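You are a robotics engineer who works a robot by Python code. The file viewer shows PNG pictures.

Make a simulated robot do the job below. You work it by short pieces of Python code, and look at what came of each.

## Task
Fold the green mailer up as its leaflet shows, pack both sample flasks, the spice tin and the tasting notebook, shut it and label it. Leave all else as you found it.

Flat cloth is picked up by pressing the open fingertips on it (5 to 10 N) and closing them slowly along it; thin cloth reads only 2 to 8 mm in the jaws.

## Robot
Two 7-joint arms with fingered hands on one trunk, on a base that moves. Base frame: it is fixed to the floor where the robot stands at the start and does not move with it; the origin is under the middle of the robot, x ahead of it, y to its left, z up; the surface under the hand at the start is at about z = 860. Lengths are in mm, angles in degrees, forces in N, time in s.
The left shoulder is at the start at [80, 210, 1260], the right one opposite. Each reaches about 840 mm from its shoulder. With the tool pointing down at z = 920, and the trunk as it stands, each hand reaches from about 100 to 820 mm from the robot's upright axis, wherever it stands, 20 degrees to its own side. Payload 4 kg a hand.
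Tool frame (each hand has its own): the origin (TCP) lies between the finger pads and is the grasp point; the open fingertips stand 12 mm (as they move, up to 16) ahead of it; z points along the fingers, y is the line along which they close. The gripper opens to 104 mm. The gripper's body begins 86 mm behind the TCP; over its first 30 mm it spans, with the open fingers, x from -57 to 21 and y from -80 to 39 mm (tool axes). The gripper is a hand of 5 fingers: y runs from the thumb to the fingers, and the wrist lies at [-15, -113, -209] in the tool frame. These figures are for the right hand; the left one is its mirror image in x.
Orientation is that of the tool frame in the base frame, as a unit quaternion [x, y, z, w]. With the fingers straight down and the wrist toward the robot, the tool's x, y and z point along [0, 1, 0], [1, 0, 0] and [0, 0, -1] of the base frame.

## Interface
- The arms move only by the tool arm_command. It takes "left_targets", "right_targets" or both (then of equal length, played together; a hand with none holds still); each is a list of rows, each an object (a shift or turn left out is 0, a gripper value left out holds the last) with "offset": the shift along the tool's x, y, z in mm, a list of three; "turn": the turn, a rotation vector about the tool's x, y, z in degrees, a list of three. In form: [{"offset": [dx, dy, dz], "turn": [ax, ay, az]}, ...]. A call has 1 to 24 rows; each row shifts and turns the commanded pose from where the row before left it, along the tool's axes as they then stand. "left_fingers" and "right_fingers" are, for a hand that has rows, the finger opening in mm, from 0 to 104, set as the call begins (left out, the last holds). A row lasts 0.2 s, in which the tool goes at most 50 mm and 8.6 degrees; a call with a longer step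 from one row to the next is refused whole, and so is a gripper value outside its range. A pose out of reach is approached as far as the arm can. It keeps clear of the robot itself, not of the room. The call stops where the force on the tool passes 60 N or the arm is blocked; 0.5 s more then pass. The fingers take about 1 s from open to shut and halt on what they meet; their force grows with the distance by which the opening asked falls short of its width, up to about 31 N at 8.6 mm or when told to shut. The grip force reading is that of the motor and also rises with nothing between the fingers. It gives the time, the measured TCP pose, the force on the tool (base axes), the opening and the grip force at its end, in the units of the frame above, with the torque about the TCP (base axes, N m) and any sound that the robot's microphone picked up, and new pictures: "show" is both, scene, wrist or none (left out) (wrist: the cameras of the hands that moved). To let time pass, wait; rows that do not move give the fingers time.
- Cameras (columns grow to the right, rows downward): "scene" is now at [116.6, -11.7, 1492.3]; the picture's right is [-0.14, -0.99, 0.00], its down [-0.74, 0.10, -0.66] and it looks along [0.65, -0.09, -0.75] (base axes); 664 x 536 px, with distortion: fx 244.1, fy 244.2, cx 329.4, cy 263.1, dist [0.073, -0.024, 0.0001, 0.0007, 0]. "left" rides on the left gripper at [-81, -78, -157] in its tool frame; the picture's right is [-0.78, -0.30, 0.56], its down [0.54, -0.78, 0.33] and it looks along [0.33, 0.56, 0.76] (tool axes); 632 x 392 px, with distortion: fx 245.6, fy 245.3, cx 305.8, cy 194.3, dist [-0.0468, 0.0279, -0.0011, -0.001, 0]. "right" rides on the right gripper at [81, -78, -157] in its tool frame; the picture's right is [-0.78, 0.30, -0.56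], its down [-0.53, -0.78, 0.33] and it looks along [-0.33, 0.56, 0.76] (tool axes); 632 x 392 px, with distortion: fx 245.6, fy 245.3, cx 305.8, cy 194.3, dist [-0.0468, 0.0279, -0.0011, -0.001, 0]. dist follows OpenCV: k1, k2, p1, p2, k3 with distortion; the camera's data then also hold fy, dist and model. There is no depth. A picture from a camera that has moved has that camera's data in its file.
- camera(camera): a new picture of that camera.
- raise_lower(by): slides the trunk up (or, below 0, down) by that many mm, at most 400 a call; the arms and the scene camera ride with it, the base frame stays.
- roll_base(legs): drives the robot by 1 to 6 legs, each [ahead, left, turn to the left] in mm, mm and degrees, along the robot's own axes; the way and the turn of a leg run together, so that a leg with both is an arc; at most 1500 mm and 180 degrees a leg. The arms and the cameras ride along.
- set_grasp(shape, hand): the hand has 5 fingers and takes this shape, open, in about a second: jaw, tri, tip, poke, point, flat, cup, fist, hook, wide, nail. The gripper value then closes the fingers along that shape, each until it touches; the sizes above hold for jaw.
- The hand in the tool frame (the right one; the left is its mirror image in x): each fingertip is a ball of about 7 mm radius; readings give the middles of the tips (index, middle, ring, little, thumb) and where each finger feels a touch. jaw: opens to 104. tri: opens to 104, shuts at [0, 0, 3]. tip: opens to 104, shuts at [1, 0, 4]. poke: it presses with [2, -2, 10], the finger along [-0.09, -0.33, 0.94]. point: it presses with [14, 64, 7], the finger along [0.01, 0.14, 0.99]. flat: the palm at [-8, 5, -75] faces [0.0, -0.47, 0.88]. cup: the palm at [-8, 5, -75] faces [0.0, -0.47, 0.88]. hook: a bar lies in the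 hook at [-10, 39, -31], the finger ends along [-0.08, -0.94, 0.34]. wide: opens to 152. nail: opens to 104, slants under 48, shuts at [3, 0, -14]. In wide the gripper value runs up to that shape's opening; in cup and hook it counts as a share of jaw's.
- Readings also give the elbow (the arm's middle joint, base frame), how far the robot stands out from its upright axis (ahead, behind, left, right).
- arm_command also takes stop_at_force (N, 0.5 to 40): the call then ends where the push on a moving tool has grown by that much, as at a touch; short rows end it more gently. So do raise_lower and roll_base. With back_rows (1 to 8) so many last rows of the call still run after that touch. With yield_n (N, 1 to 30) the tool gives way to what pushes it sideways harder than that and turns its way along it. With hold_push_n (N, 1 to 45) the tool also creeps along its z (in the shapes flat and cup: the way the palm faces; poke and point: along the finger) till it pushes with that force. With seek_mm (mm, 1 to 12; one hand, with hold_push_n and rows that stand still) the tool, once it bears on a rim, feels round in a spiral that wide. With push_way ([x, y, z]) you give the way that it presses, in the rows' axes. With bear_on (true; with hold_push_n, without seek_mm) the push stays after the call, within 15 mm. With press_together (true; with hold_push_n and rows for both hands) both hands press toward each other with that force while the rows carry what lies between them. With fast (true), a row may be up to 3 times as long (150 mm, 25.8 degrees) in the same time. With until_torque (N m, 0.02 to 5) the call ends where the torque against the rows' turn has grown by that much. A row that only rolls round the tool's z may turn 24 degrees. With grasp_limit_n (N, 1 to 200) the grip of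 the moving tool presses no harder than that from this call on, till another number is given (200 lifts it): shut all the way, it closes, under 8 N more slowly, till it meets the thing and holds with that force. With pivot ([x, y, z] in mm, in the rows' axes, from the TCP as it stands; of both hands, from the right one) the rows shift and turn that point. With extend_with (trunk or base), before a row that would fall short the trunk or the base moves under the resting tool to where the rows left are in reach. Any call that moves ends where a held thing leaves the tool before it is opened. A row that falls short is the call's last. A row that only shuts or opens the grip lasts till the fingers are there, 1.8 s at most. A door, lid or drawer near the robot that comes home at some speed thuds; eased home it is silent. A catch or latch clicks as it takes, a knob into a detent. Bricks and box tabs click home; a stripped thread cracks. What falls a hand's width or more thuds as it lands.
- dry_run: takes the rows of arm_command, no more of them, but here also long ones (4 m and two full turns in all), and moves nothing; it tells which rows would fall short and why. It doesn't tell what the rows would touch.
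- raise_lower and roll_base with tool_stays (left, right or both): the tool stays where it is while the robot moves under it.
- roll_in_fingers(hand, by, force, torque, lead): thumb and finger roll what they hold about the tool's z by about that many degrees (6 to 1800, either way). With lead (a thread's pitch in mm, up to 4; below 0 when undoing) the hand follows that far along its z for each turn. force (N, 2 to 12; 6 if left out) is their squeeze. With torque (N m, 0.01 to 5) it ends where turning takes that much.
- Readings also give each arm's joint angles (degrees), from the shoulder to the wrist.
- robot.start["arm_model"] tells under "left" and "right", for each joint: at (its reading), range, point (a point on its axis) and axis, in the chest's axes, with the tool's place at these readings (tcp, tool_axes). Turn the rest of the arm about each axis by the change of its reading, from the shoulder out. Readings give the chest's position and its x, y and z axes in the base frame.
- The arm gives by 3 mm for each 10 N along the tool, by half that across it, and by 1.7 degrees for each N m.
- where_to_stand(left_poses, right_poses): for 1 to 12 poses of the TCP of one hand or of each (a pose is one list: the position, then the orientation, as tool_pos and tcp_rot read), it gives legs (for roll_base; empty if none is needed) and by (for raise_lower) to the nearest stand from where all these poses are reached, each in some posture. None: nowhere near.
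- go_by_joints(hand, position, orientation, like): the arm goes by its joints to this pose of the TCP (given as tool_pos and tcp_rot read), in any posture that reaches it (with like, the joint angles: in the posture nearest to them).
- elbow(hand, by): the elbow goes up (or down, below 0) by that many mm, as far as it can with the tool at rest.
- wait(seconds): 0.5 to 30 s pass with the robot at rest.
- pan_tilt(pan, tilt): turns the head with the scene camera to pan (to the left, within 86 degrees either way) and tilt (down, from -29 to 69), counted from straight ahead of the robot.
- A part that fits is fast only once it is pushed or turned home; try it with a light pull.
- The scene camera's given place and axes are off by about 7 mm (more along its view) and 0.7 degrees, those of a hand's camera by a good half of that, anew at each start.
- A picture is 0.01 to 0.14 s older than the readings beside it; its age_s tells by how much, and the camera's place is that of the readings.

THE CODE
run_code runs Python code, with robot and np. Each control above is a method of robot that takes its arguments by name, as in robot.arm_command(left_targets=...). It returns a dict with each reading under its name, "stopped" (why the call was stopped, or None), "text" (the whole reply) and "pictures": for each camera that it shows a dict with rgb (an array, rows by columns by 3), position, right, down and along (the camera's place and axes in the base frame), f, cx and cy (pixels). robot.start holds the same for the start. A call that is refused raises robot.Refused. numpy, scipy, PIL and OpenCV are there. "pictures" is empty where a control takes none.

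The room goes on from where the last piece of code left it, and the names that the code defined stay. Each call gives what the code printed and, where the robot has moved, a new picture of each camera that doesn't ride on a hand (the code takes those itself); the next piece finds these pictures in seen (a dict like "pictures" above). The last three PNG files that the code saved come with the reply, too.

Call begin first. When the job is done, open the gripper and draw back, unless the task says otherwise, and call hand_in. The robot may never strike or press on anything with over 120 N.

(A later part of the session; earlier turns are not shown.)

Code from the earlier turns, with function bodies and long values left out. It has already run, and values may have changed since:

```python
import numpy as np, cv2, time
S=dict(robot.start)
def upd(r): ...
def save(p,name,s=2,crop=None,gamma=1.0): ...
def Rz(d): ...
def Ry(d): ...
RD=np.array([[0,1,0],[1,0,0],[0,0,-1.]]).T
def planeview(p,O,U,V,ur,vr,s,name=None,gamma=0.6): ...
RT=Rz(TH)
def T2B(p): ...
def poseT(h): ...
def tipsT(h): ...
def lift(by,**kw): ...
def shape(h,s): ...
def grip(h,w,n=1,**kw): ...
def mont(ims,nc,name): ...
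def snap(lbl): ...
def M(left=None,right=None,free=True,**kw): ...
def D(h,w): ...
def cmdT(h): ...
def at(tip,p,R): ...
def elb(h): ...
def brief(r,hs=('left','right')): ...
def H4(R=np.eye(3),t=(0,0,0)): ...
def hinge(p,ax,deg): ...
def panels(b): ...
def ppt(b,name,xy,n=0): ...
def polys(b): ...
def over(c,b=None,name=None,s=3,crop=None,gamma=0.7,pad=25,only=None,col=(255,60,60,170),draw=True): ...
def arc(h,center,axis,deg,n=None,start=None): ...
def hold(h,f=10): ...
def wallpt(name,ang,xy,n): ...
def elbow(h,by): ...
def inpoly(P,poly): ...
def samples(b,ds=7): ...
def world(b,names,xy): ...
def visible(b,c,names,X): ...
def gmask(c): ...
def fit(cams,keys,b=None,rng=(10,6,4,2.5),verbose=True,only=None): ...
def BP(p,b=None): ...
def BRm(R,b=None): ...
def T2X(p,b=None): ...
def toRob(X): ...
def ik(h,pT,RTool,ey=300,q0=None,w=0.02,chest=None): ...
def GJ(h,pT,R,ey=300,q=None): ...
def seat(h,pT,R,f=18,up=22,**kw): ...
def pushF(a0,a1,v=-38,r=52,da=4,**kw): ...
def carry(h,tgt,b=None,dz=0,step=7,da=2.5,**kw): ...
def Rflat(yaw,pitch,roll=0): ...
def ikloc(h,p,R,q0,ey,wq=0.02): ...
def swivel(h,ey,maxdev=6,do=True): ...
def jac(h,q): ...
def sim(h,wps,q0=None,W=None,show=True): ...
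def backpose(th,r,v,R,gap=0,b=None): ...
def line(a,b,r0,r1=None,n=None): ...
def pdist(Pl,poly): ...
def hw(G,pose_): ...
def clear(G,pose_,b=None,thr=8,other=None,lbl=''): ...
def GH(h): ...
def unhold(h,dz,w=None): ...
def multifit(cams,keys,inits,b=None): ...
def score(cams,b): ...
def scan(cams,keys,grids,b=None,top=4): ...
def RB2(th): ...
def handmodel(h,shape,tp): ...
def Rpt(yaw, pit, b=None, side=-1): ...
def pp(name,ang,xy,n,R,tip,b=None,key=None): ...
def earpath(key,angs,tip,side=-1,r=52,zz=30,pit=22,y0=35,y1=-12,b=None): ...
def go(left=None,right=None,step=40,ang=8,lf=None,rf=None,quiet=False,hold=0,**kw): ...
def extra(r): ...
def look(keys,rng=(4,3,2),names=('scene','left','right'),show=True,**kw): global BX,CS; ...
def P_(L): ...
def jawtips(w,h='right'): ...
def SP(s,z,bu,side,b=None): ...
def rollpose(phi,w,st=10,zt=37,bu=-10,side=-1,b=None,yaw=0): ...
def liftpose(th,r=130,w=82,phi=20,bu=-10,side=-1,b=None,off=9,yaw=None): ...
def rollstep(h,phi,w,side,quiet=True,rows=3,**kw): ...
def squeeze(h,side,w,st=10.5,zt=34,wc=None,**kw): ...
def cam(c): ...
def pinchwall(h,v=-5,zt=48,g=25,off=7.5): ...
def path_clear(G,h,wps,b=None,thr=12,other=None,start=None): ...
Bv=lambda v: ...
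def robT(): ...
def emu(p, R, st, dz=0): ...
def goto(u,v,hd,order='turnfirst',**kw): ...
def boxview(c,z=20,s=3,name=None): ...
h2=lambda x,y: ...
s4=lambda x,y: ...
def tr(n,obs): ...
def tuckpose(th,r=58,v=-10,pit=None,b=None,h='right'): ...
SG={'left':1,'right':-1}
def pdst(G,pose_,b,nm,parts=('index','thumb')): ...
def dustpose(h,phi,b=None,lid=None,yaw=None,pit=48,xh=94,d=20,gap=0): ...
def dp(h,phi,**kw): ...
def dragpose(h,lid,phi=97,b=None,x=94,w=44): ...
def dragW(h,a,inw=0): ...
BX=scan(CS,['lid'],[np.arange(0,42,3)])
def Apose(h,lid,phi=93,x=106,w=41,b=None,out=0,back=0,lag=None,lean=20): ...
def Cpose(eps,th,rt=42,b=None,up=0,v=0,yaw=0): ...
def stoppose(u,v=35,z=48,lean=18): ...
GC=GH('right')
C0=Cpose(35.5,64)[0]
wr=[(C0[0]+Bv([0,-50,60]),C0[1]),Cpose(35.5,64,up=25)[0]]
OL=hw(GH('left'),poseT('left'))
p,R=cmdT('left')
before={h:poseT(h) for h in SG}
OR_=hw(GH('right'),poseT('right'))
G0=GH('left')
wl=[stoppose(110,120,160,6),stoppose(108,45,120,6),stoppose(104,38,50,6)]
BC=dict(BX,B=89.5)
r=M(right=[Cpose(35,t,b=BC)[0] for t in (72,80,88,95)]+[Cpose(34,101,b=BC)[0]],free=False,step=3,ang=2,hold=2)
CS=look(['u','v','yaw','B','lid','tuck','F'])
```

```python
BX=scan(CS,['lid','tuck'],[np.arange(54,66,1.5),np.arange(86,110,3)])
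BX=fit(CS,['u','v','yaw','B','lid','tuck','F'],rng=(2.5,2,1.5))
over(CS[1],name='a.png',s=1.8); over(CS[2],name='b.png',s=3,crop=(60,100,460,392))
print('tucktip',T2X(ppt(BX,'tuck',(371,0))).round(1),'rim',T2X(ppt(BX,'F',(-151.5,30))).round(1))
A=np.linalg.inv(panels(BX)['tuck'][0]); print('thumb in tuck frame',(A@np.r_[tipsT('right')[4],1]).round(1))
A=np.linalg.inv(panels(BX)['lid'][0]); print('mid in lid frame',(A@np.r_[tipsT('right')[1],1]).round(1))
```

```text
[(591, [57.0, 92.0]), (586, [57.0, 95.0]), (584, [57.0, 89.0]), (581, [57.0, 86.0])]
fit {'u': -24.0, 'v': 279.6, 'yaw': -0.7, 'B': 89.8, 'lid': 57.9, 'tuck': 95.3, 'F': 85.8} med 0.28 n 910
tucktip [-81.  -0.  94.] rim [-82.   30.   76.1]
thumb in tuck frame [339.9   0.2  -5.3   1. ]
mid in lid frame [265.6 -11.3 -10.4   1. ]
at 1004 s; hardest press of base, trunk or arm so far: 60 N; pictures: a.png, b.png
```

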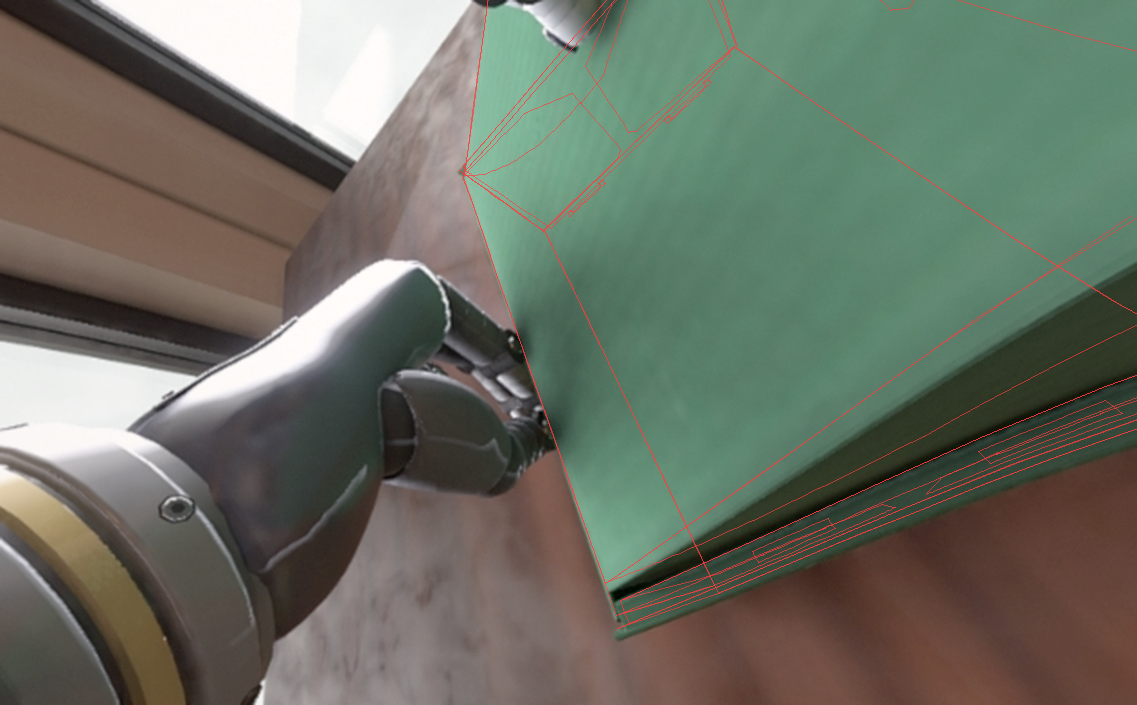

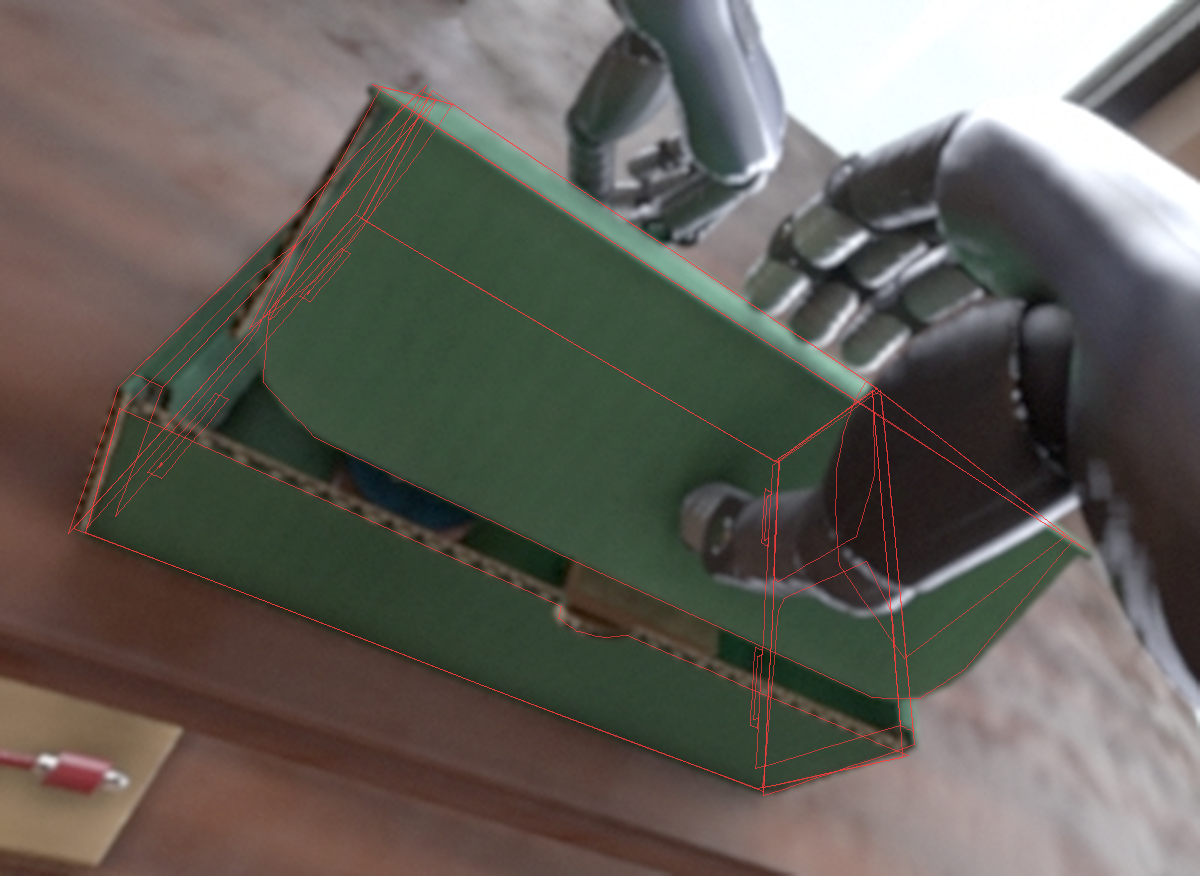

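```python
BC=dict(BX,B=89.8)
for e,t in ((32,104),(29,104),(26,104),(24,103)):
    r=M(right=Cpose(e,t,b=BC,rt=41)[0],free=False,step=3,ang=2,hold=2)
    if r['stopped'] or r['right_mean force'][2]>7: break
brief(r,['left'])
CS=[cam(n) for n in ('scene','left','right')]
BX=fit(CS,['u','v','yaw','B','lid','F'],b=dict(BX,lid=90-e+1.5,tuck=t-1),rng=(3,2,1.5))
over(CS[2],name='a.png',s=3,crop=(30,100,430,392),draw=False); over(CS[2],name='b.png',s=3,crop=(30,100,430,392))
print('tucktip',T2X(ppt(BX,'tuck',(371,0))).round(1),'rim',T2X(ppt(BX,'F',(-151.5,30))).round(1),T2X(tipsT('right'))[[1,4]].round(1))
```

```text
>> left_touch: [[-9.2, 15.6, -20.4], -, -, -, -] | right_touch: [-, -, -, -, [-0.2, -26.4, 7.2]]
t=1005.0 
 R T=[-66.5 278.7 993. ] F=[-4.54  0.02  2.65] M=[0.03 0.13 0.  ] w=47.7 g=0.1 el=[ 131. -168.  991.]
  >> left_touch: [[-9.3, 15.9, -19.4], -, -, -, -] | right_touch: [-, -, -, -, [-0.4, -26.3, 7.3]]
t=1006.3 
 R T=[-68.6 280.  986.4] F=[-2.98 -0.43  2.37] M=[-0.02  0.12  0.01] w=48.3 g=0.0 el=[ 119. -181.  989.]
  >> left_touch: [[-8.9, 16.2, -19.1], -, -, -, -] | right_touch: [-, -, -, -, [0.3, -26.9, 7.0]]
t=1007.4 
 R T=[-70.3 280.9 980.2] F=[-2.62  0.25  2.05] M=[-0.01  0.06  0.01] w=49.0 g=0.1 el=[ 103. -189.  985.]
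  >> left_touch: [[-8.8, 16.5, -20.1], -, -, -, -] | right_touch: [-, -, -, -, [-0.4, -26.3, 7.9]]
t=1008.5 
 R T=[-73.  280.4 976.6] F=[-2.18 -0.17  2.07] M=[0.01 0.07 0.03] w=48.5 g=0.1 el=[  95. -199.  983.]
t=1008.5 
 L T=[ 72.1 314.5 911.3] F=[1.28 0.32 0.63] M=[-0.01 -0.01  0.04] w=0.0 g=31.4 el=[ 330.  197. 1119.]
fit {'u': -23.8, 'v': 279.9, 'yaw': -0.7, 'B': 89.9, 'lid': 66.8, 'F': 86.0} med 0.28 n 936
tucktip [-73.9  -0.   67.1] rim [-81.7  30.   76.1] [[-21.5 -11.2 128.9]
 [-75.6  -0.9  97.6]]
at 1009 s; hardest press of base, trunk or arm so far: 60 N; pictures: scene, a.png, b.png
```

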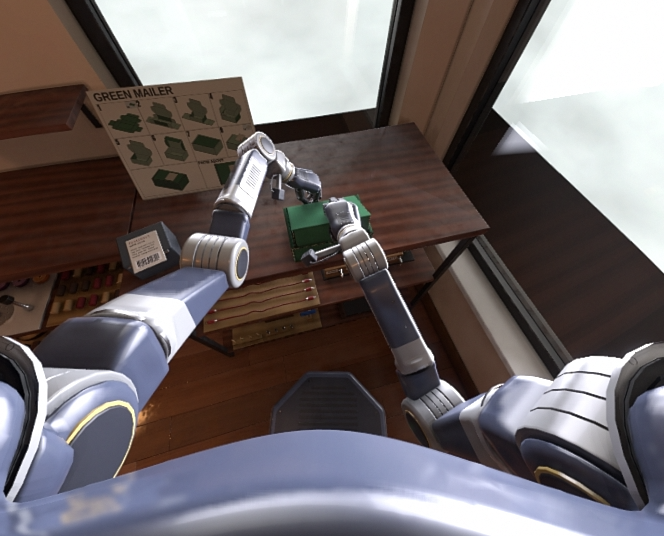

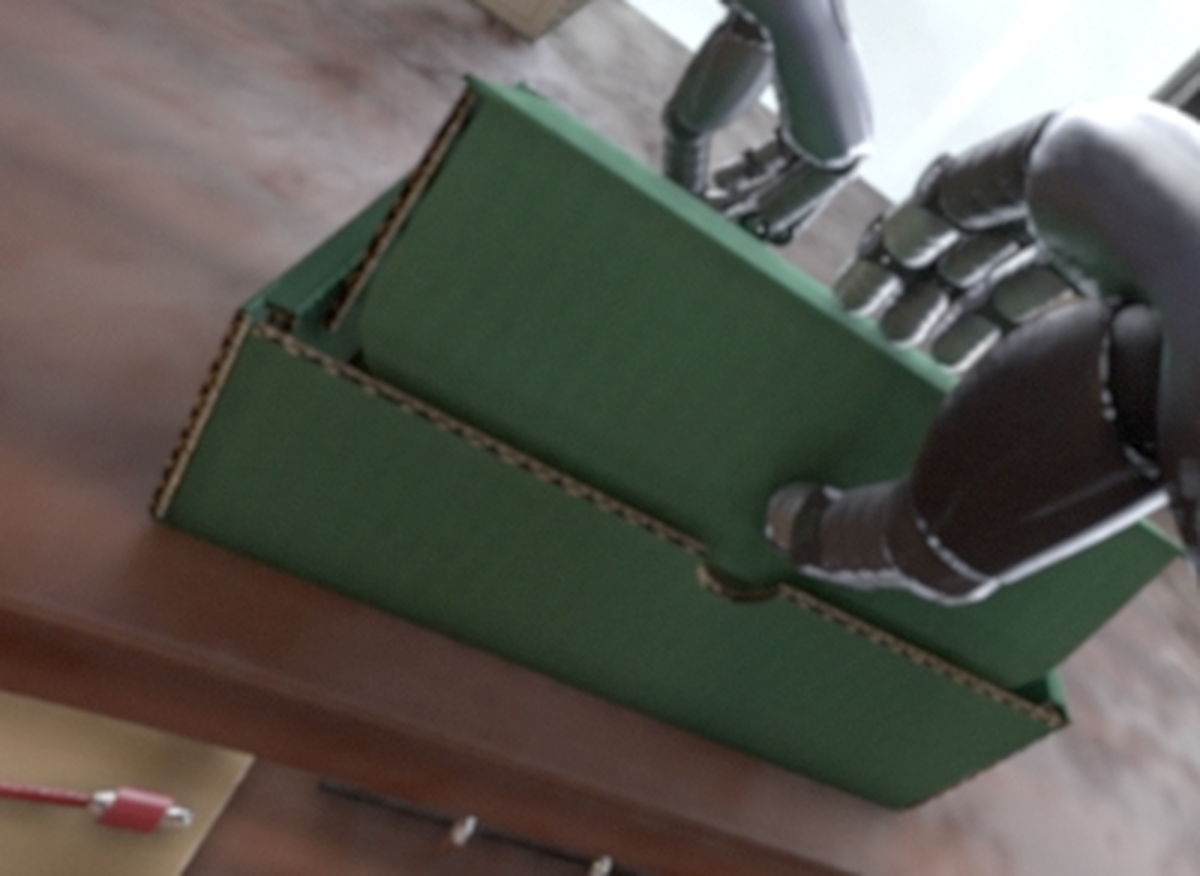

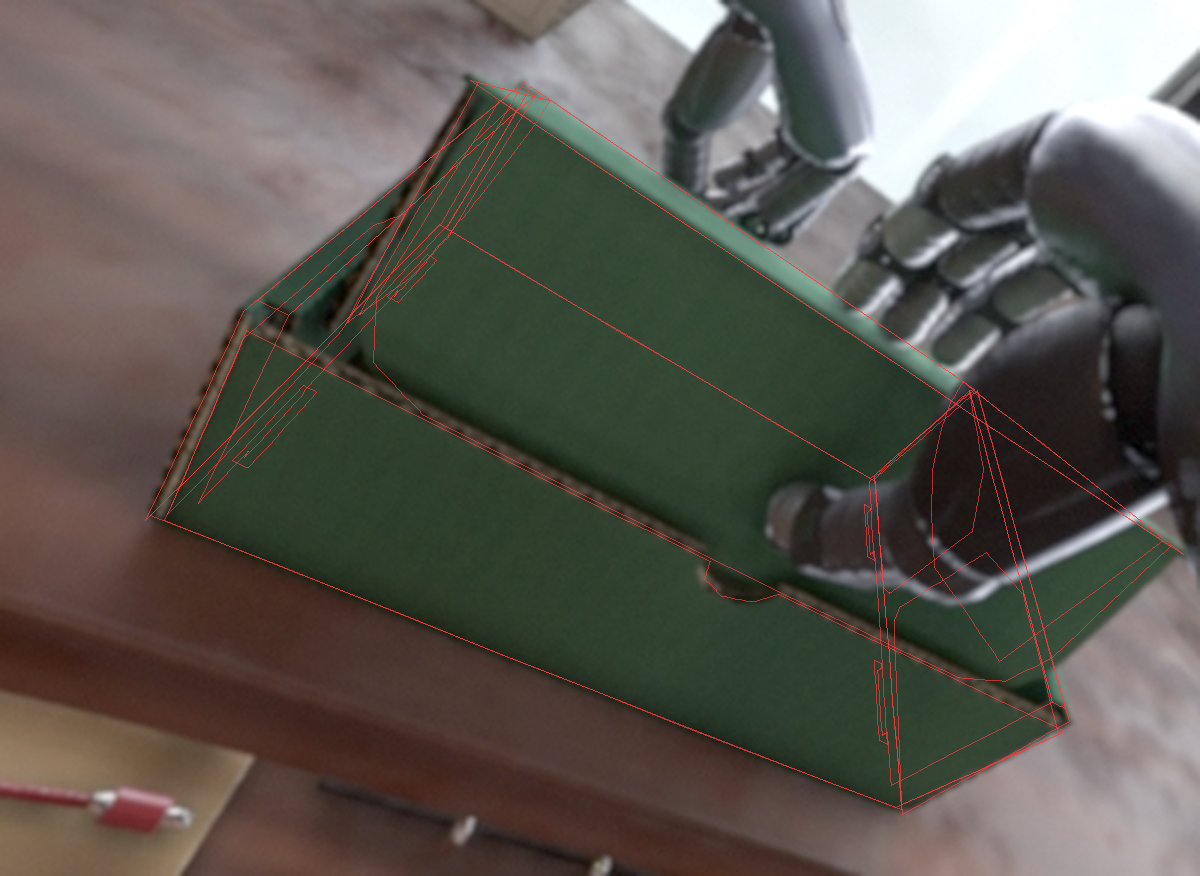

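```python
r=M(right=Cpose(20.5,101,b=BC,rt=39)[0],free=False,step=3,ang=2,hold=1)
def lidpose(eps,x,w,pit,v=-11,b=None,h='right',n=-8.3):
    bb=dict(b or BC); bb['lid']=90-eps-(bb['B']-90)
    return at(jawtips(w,h)[1],ppt(bb,'lid',(152+x,v),n),BRm(Ry(-pit)@RD,bb)),bb
P,bb=lidpose(20,115,80,24); clear(handmodel('right','jaw',jawtips(80)),P,dict(bb,tuck=96),thr=10)
r=M(right=P,rf=80,free=False,step=8,ang=6,hold=2)
for e,pit in ((15,18),(10,14),(5,10)):
    P,bb=lidpose(e,118,80,pit); clear(handmodel('right','jaw',jawtips(80)),P,dict(bb,tuck=90),thr=8)
    r=M(right=P,free=False,step=3,ang=2,hold=2)
    if r['stopped'] or r['right_mean force'][2]>8: break
CS=[cam(n) for n in ('scene','left','right')]
BX=fit(CS,['u','v','yaw','B','lid','F'],b=dict(BX,lid=90-e,tuck=88),rng=(3,2,1.5))
over(CS[2],name='a.png',s=1.8,draw=False); over(CS[2],name='b.png',s=1.8)
```

```text
>> left_touch: [[-9.4, 15.2, -19.8], -, -, -, -] | right_touch: [[6.1, 27.2, 7.9], [-13.2, 27.5, 8.8], -, -, [-0.3, -27.2, 7.5]]
t=1009.5 
 R T=[-75.7 279.9 970.8] F=[-1.49 -0.18  2.1 ] M=[-0.04 -0.02 -0.02] w=48.8 g=0.1 el=[  89. -202.  984.]
 index-lid:-0 middle-lid:-0 ring-lid:3
  >> right_touch: [[5.6, 44.6, 8.0], [-10.2, 43.9, 7.9], -, -, -]
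t=1011.0 
 R T=[-98.  280.6 968.8] F=[0.81 0.58 1.78] M=[ 0.02 -0.12  0.01] w=81.9 g=0.2 el=[  87. -206.  984.]
 index-lid:-0 middle-lid:-0 ring-lid:3
  >> right_touch: [[5.6, 42.0, 9.8], [-12.3, 46.4, 11.7], -, -, -]
t=1012.5 
 R T=[-105.3  280.8  964.1] F=[1.06 0.05 2.36] M=[-0.   -0.1   0.01] w=81.6 g=0.1 el=[ 100. -194.  986.]
 index-lid:-0 middle-lid:-0 ring-lid:4
  >> right_touch: [-, [-9.3, 48.4, 11.8], -, -, -]
t=1013.6 
 R T=[-109.9  280.   957.8] F=[ 0.52 -0.75  1.61] M=[-0.02 -0.09 -0.03] w=81.5 g=0.1 el=[ 108. -185.  986.]
 index-lid:-0 middle-lid:-0 ring-lid:4
  >> right_touch: [-, [-9.7, 47.8, 11.9], -, -, -]
t=1014.7 
 R T=[-111.5  280.3  951.2] F=[0.61 0.07 1.55] M=[-0.02 -0.09  0.03] w=81.5 g=0.1 el=[ 118. -180.  988.]
fit {'u': -26.1, 'v': 280.3, 'yaw': -0.7, 'B': 88.8, 'lid': 86.2, 'F': 89.0} med 0.31 n 880
at 1015 s; hardest press of base, trunk or arm so far: 60 N; pictures: scene, a.png, b.png
```

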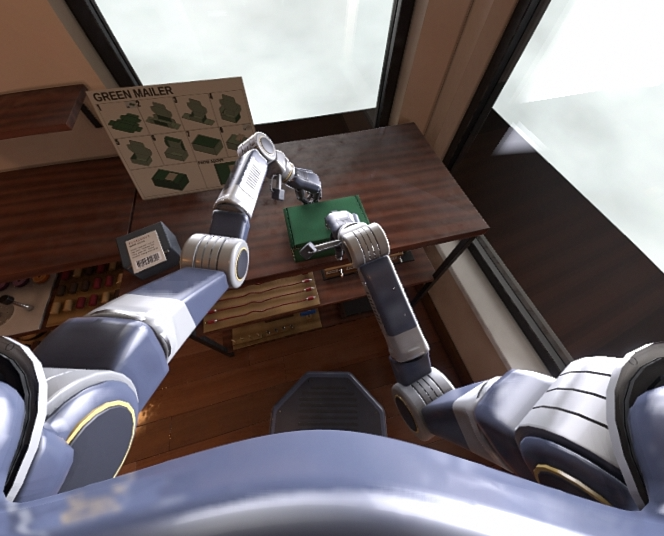

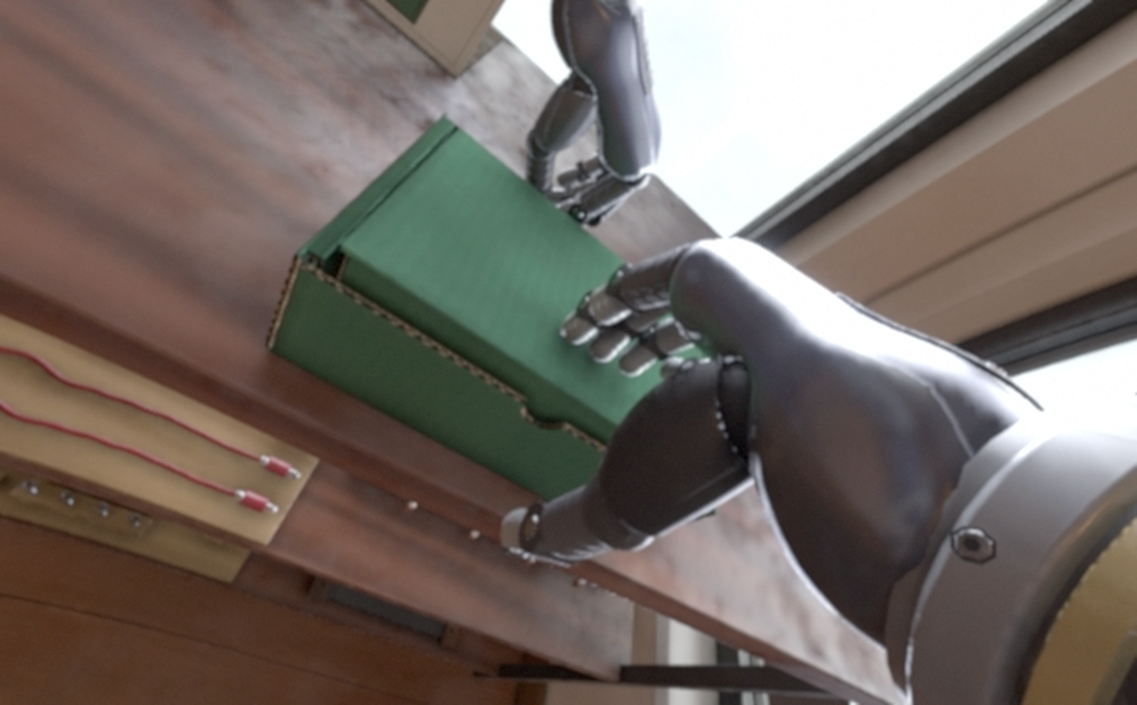

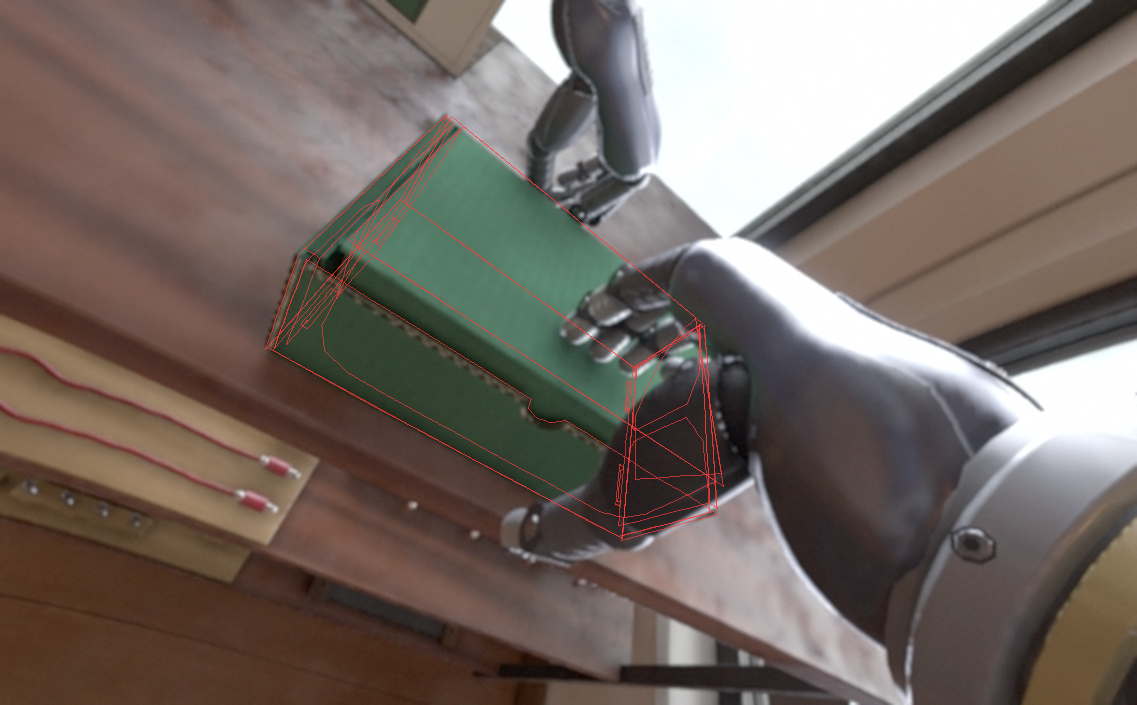

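```python
for e in (2,0,-1.5,-3,-4.5):
    P,bb=lidpose(e,122,80,8)
    r=M(right=P,free=False,step=2,ang=2,hold=3,quiet=True)
    print(e,np.round(np.array(r['right_mean force'])@RT,2),T2X(tipsT('right'))[:2,2].round(1))
    if r['stopped'] or r['right_mean force'][2]>5: break
r=upd(robot.wait(seconds=4)); extra(r); print(r['right_mean force'])
CS=[cam(n) for n in ('scene','left','right')]
b_=fit(CS,['u','v','yaw','B','lid'],b=dict(BX,lid=91,tuck=86,F=86,u=-24.5),rng=(3,2,1.5))
over(CS[2],b=b_,name='a.png',s=1.8,draw=False)
p,R=cmdT('right')
for dz in (2,4,6,9,13,20,35):
    r=M(right=(p+[0,0,dz],R),free=False,step=3,hold=3,quiet=True); print(dz,np.round(np.array(r['right_mean force'])@RT,2),T2X(tipsT('right'))[:2,2].round(1))
CS=[cam(n) for n in ('scene','left','right')]
BX=scan(CS,['lid'],[np.arange(76,95,2)],b=b_)
BX=fit(CS,['u','v','yaw','B','lid','F'],rng=(3,2,1.5))
over(CS[2],name='b.png',s=1.8,draw=False); over(CS[1],name='c.png',s=1.8,draw=False)
```

```text
>> right_touch: [-, [-9.1, 48.2, 11.9], -, -, -]
2 [0.84 0.02 1.85] [89.4 88.8]
  >> right_touch: [-, [-9.2, 47.6, 11.7], -, -, -]
0 [0.56 0.62 2.18] [85.1 84.9]
  >> right_touch: [-, [-8.8, 46.9, 12.4], -, -, -]
-1.5 [-0.11  0.3   2.08] [83.2 81.8]
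  >> right_touch: [-, [-9.5, 48.2, 11.9], -, -, -]
-3 [-1.05 -0.09  6.75] [82.5 82.8]
  >> right_touch: [-, [-8.8, 47.8, 11.2], -, -, -]
[-1.65, -0.27, 6.82]
fit {'u': -25.1, 'v': 280.3, 'yaw': 0.2, 'B': 90.6, 'lid': 91.8} med 0.39 n 975
  >> right_touch: [-, [-8.9, 47.5, 11.7], -, -, -]
2 [-1.44 -0.37  4.23] [82.6 82.9]
  >> right_touch: [-, [-9.8, 47.8, 12.4], -, -, -]
4 [-0.75 -0.04  0.85] [82.7 83. ]
6 [ 0.27  0.16 -0.26] [83.2 83.5]
9 [ 0.02  0.36 -0.18] [87.5 87.8]
13 [-0.13  0.04  0.25] [92.  92.3]
20 [ 0.19 -0.05 -0.07] [98.9 99.2]
35 [ 0.1  -0.07  0.13] [113.  113.3]
[(533, [92.0]), (523, [90.0]), (523, [88.0]), (519, [86.0])]
fit {'u': -24.9, 'v': 280.2, 'yaw': -0.0, 'B': 91.0, 'lid': 92.1, 'F': 84.8} med 0.5 n 924
at 1032 s; hardest press of base, trunk or arm so far: 60 N; pictures: scene, a.png, b.png, c.png
```

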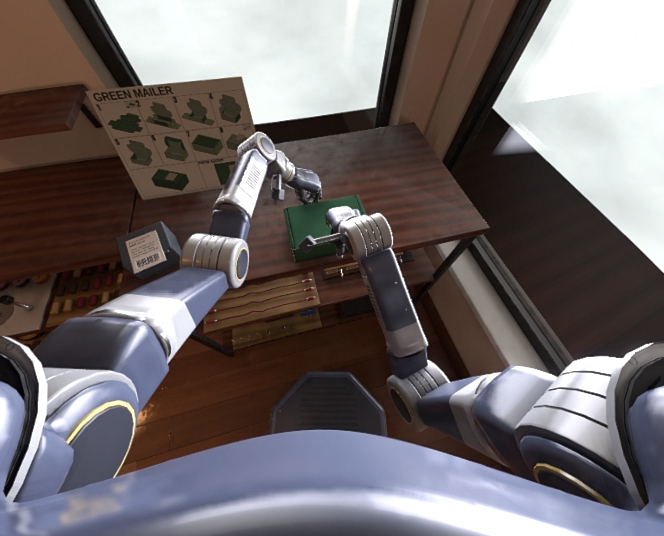

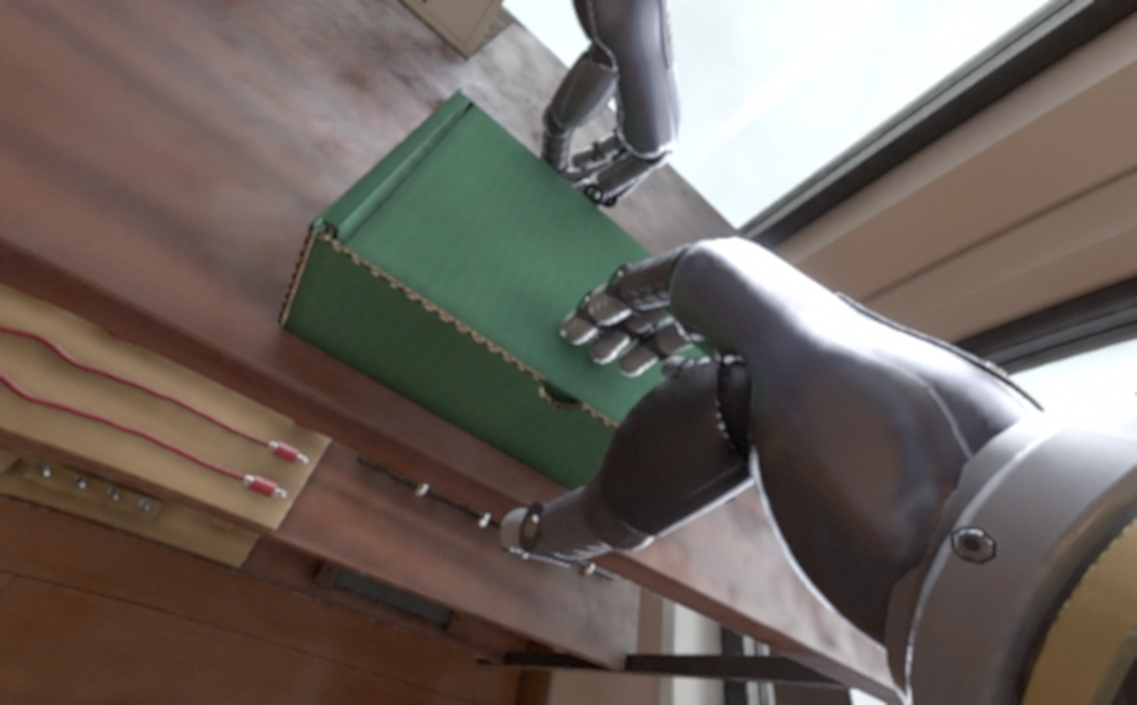

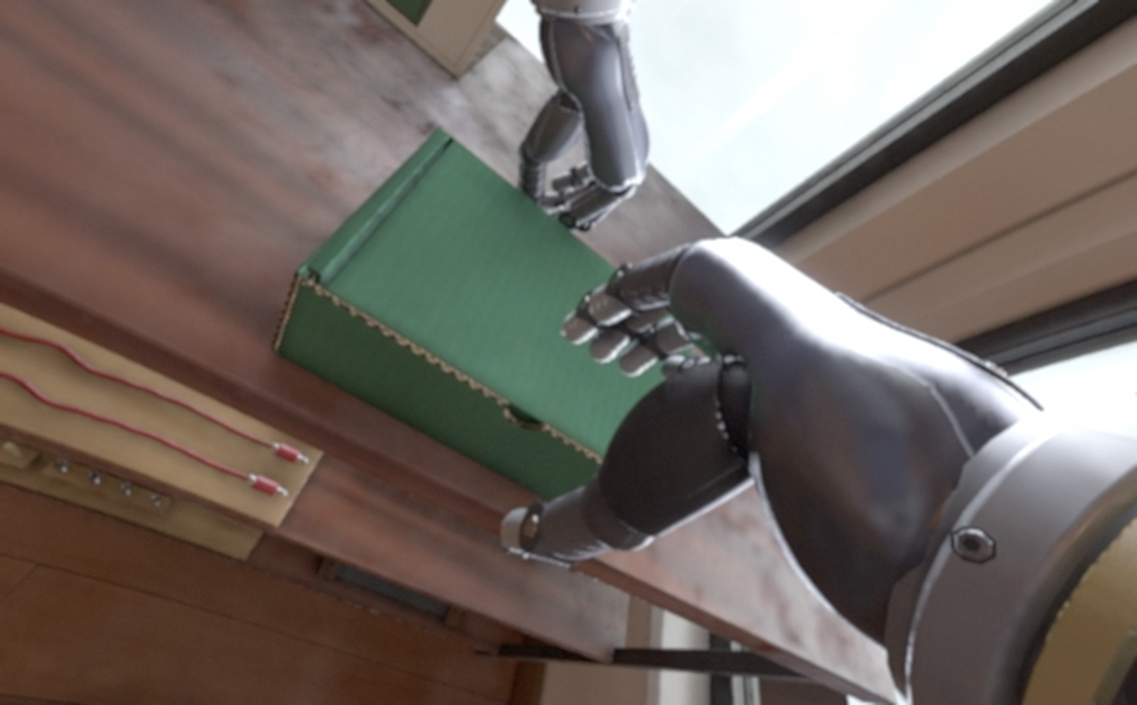

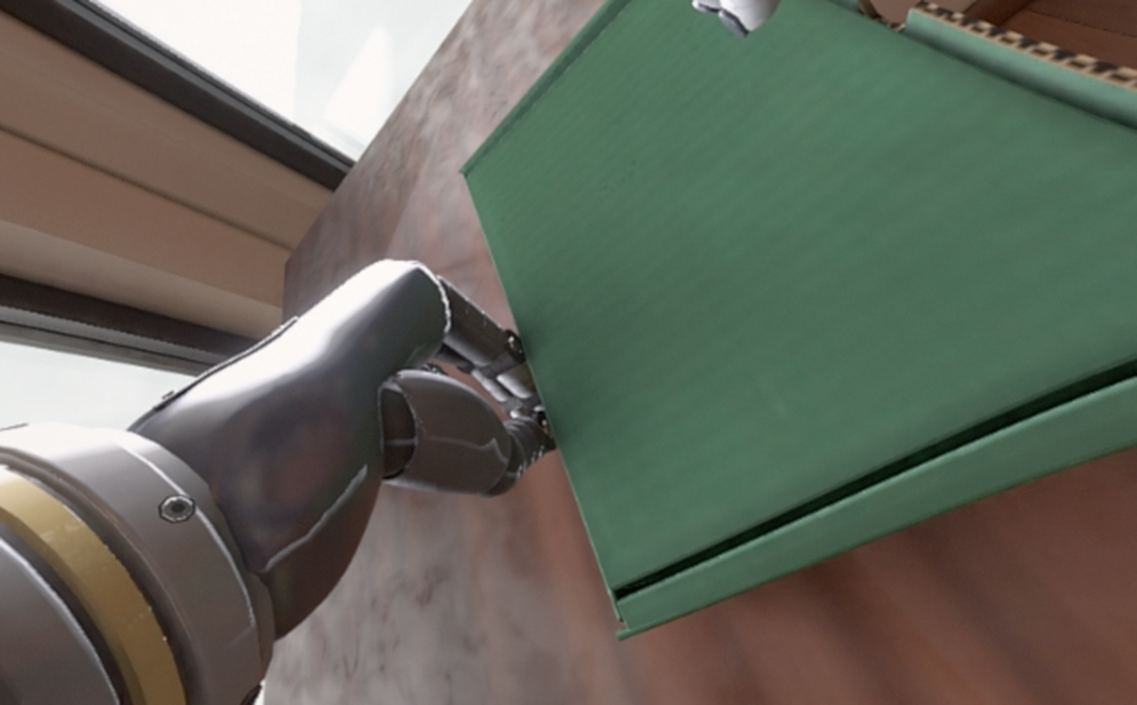

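```python
J80=np.array(S['right_fingertips'],float); G80=GH('right')
def fw(u,z=64,v=-25): return at(J80[4],BP([u,v,z]),BRm(Ry(-28)@RD))
wp=[fw(-112,105),fw(-104,64)]
path_clear(G80,'right',wp+[fw(-84)],thr=6); sim('right',wp)
M(right=wp,step=15)
r=M(right=fw(-81),step=2,stop_at_force=5,free=False); brief(r,['left']); print(T2X(tipsT('right'))[4])
r=upd(robot.wait(seconds=1)); extra(r)
M(right=[fw(-104),fw(-120,130)],step=10)
M(left=[stoppose(106,38,55,6),stoppose(108,60,140,6),(BP([30,200,200]),BRm(Rz(-55)@Ry(-10)@RD))],step=20)
CS=look(['u','v','yaw','B','lid','F'],rng=(3,2,1.5),show=False)
for c_,n in zip(CS,'abc'): over(c_,name=n+'.png',s=5 if c_['name']=='scene' else 1.8,draw=False)
```

```text
2 0 thumb-F:-7 thumb-lid:2 thumb-tuck:1
  sim [-35.   5.  11. 109. -11. -49.  10.] el [  84. -207.  984.] err 0.0
  sim [-35.   3.  12. 102. -12. -41.  12.] el [  76. -213.  984.] err 0.0
t=1033.9 
 R T=[-88.9 255.3 948.9] F=[-0.34  1.26 -0.3 ] M=[-0.02 -0.02 -0.01] w=81.9 g=0.0 el=[  73. -213.  982.]
  >> left_touch: [[-9.5, 16.0, -19.0], -, -, -, -] | right_touch: [-, -, -, -, [-0.4, -44.5, 4.7]]
t=1036.8 
 R T=[-67.5 255.1 949. ] F=[-2.52 -0.67  0.6 ] M=[-0.02  0.07  0.02] w=82.3 g=0.1 el=[  93. -200.  985.]
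t=1036.8 
 L T=[ 72.3 314.5 911.1] F=[ 1.46 -0.74  0.7 ] M=[-0.    0.01  0.02] w=0.0 g=31.1 el=[ 331.  199. 1118.]
[-86.28 -24.48  62.75]
  >> left_touch: [[-10.9, 17.4, -22.5], -, -, -, -] | right_touch: [-, -, -, -, [0.7, -42.5, 6.3]]
  >> left_touch: [[-9.0, 15.9, -18.5], -, -, -, -]
t=1040.6 
 R T=[-105.1  254.7 1014.5] F=[ 0.8  -0.46  0.1 ] M=[ 0.01  0.02 -0.02] w=83.9 g=0.1 el=[  86. -207.  986.]
t=1044.2 
 L T=[   2.2  480.9 1059.1] F=[-0.3  -0.57  0.9 ] M=[ 0.    0.04 -0.04] w=0.0 g=31.1 el=[ 249.  240. 1039.]
fit {'u': -24.4, 'v': 278.8, 'yaw': -0.2, 'B': 91.0, 'lid': 92.6, 'F': 86.1} med 0.34 n 1258
at 1044 s; hardest press of base, trunk or arm so far: 60 N; pictures: scene, a.png, b.png, c.png
```

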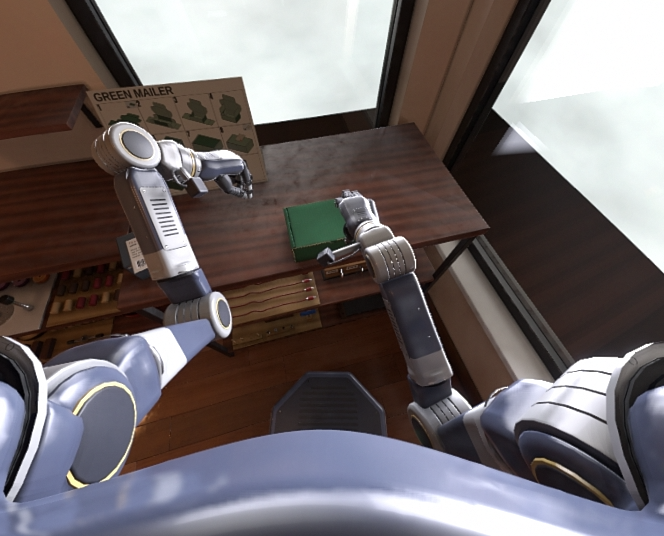

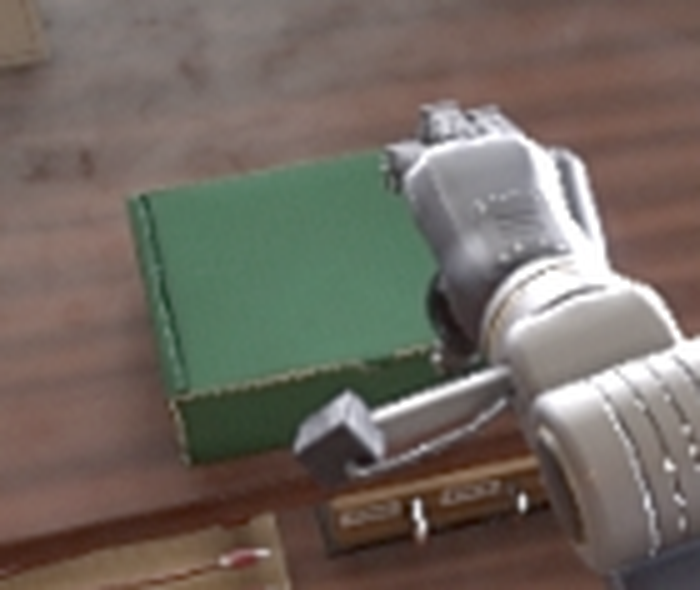

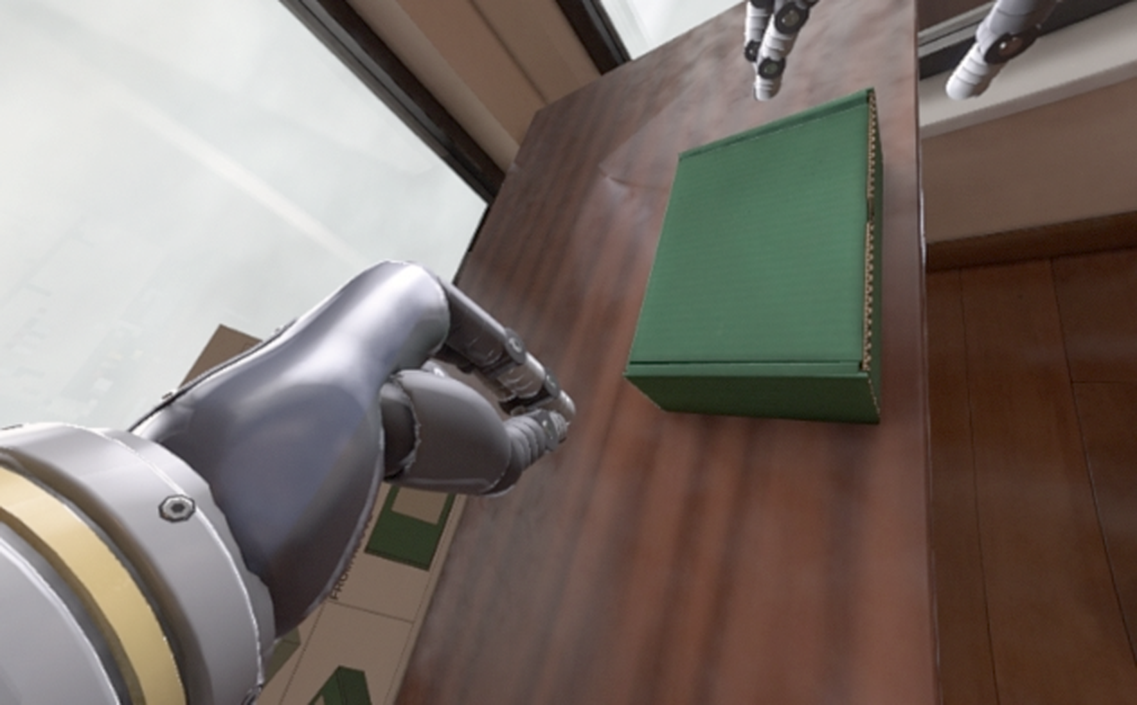

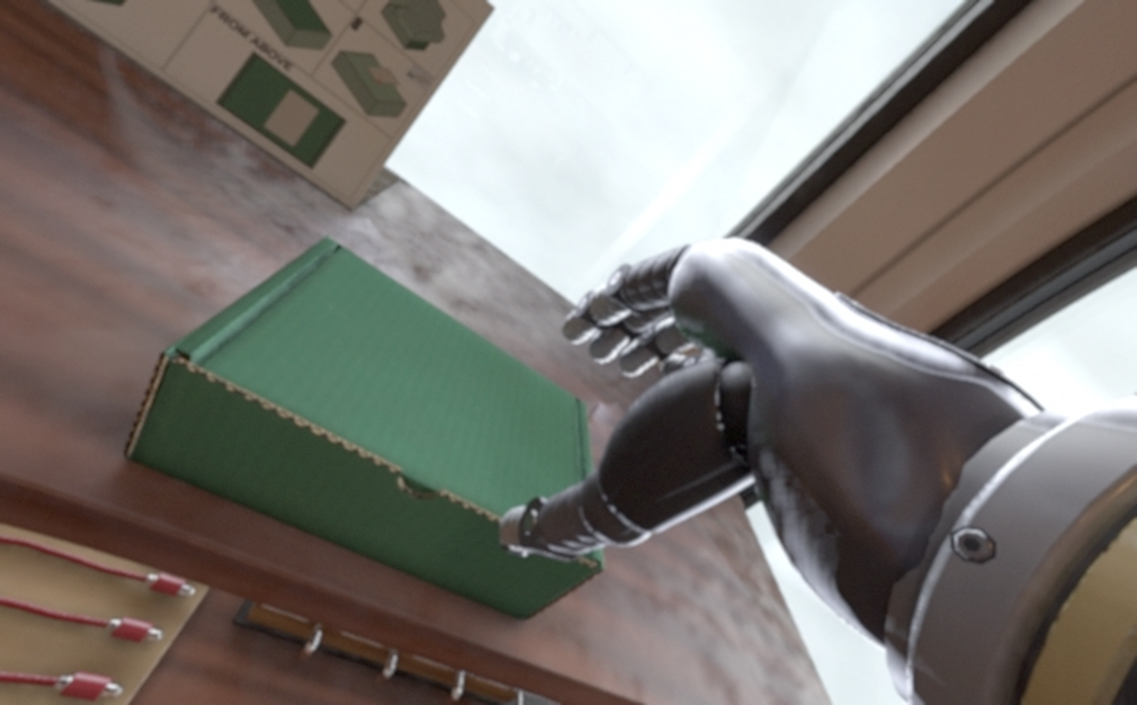

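```python
BSHUT=dict(BX); CSHUT=CS
wr=[([-190,150,1060],Rz(0)@Ry(-15)@RD)]; wl=[([-20,560,1060],Rz(-15)@Ry(-15)@RD)]
sim('right',wr); sim('left',wl)
M(right=wr,left=wl,lf=60,rf=60)
r=goto(-600,500,0); brief(r)
wl=[([110,620,1010],Rz(-12)@Ry(-22)@RD)]
p,R=cmdT('left'); sim('left',wl); M(left=[([p[0]+30,650,1050],R)]+wl)
c=cam('left'); save(c,'a.png',2,gamma=0.7)
LV=c
# leaflet plane
O=T2B(np.array([262.,850,862])); Uv=T2B(np.array([262.,849,862]))-O; d=np.array([423-262.,0,1119.5-862]); Vv=T2B(np.array([262.,850,862])+d/np.linalg.norm(d))-O
planeview(c,O,Uv,Vv,(190,430),(-5,190),4.5,'b.png')
```

```text
sim [-18.  13.  21. 128.  11. -91. -15.] el [ 127. -191.  989.] err 0.0
  sim [ 10.  22.   8. 115.  12. -87. -15.] el [ 175.  220. 1000.] err 0.0
t=1046.3 
 L T=[ -17.4  559.3 1061.1] F=[ 0.07 -0.39  0.7 ] M=[-0.03  0.    0.02] w=59.3 g=0.0 el=[ 178.  222. 1002.] 
 R T=[-192.   152.1 1059.7] F=[ 0.3   0.57 -0.8 ] M=[ 0.01 -0.01  0.01] w=60.6 g=0.1 el=[ 126. -192.  985.]
base T [-599.02  500.14    0.  ] 0.0 None [575.0, 270.0, 344.0, 290.0]
t=1048.8 
 L T=[ -85.   780.9 1060.9] F=[-0.05  0.8   0.2 ] M=[ 0.02 -0.01  0.  ] w=59.3 g=0.0 el=[ 176.  222. 1001.] 
 R T=[-146.1  339.8 1058.9] F=[-0.9  -0.07  0.6 ] M=[0.01 0.   0.  ] w=60.6 g=0.1 el=[ 121. -196.  985.]
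  sim [ -4.  41.  -0.  69.   8. -51.  -9.] el [ 257.  195. 1043.] err 0.0
t=1051.2 
 L T=[ 109.7  617.8 1009.5] F=[-0.34 -0.37  0.3 ] M=[-0.   -0.03 -0.01] w=59.4 g=0.0 el=[ 257.  199. 1044.]
at 1051 s; hardest press of base, trunk or arm so far: 60 N; pictures: scene, a.png, b.png
```

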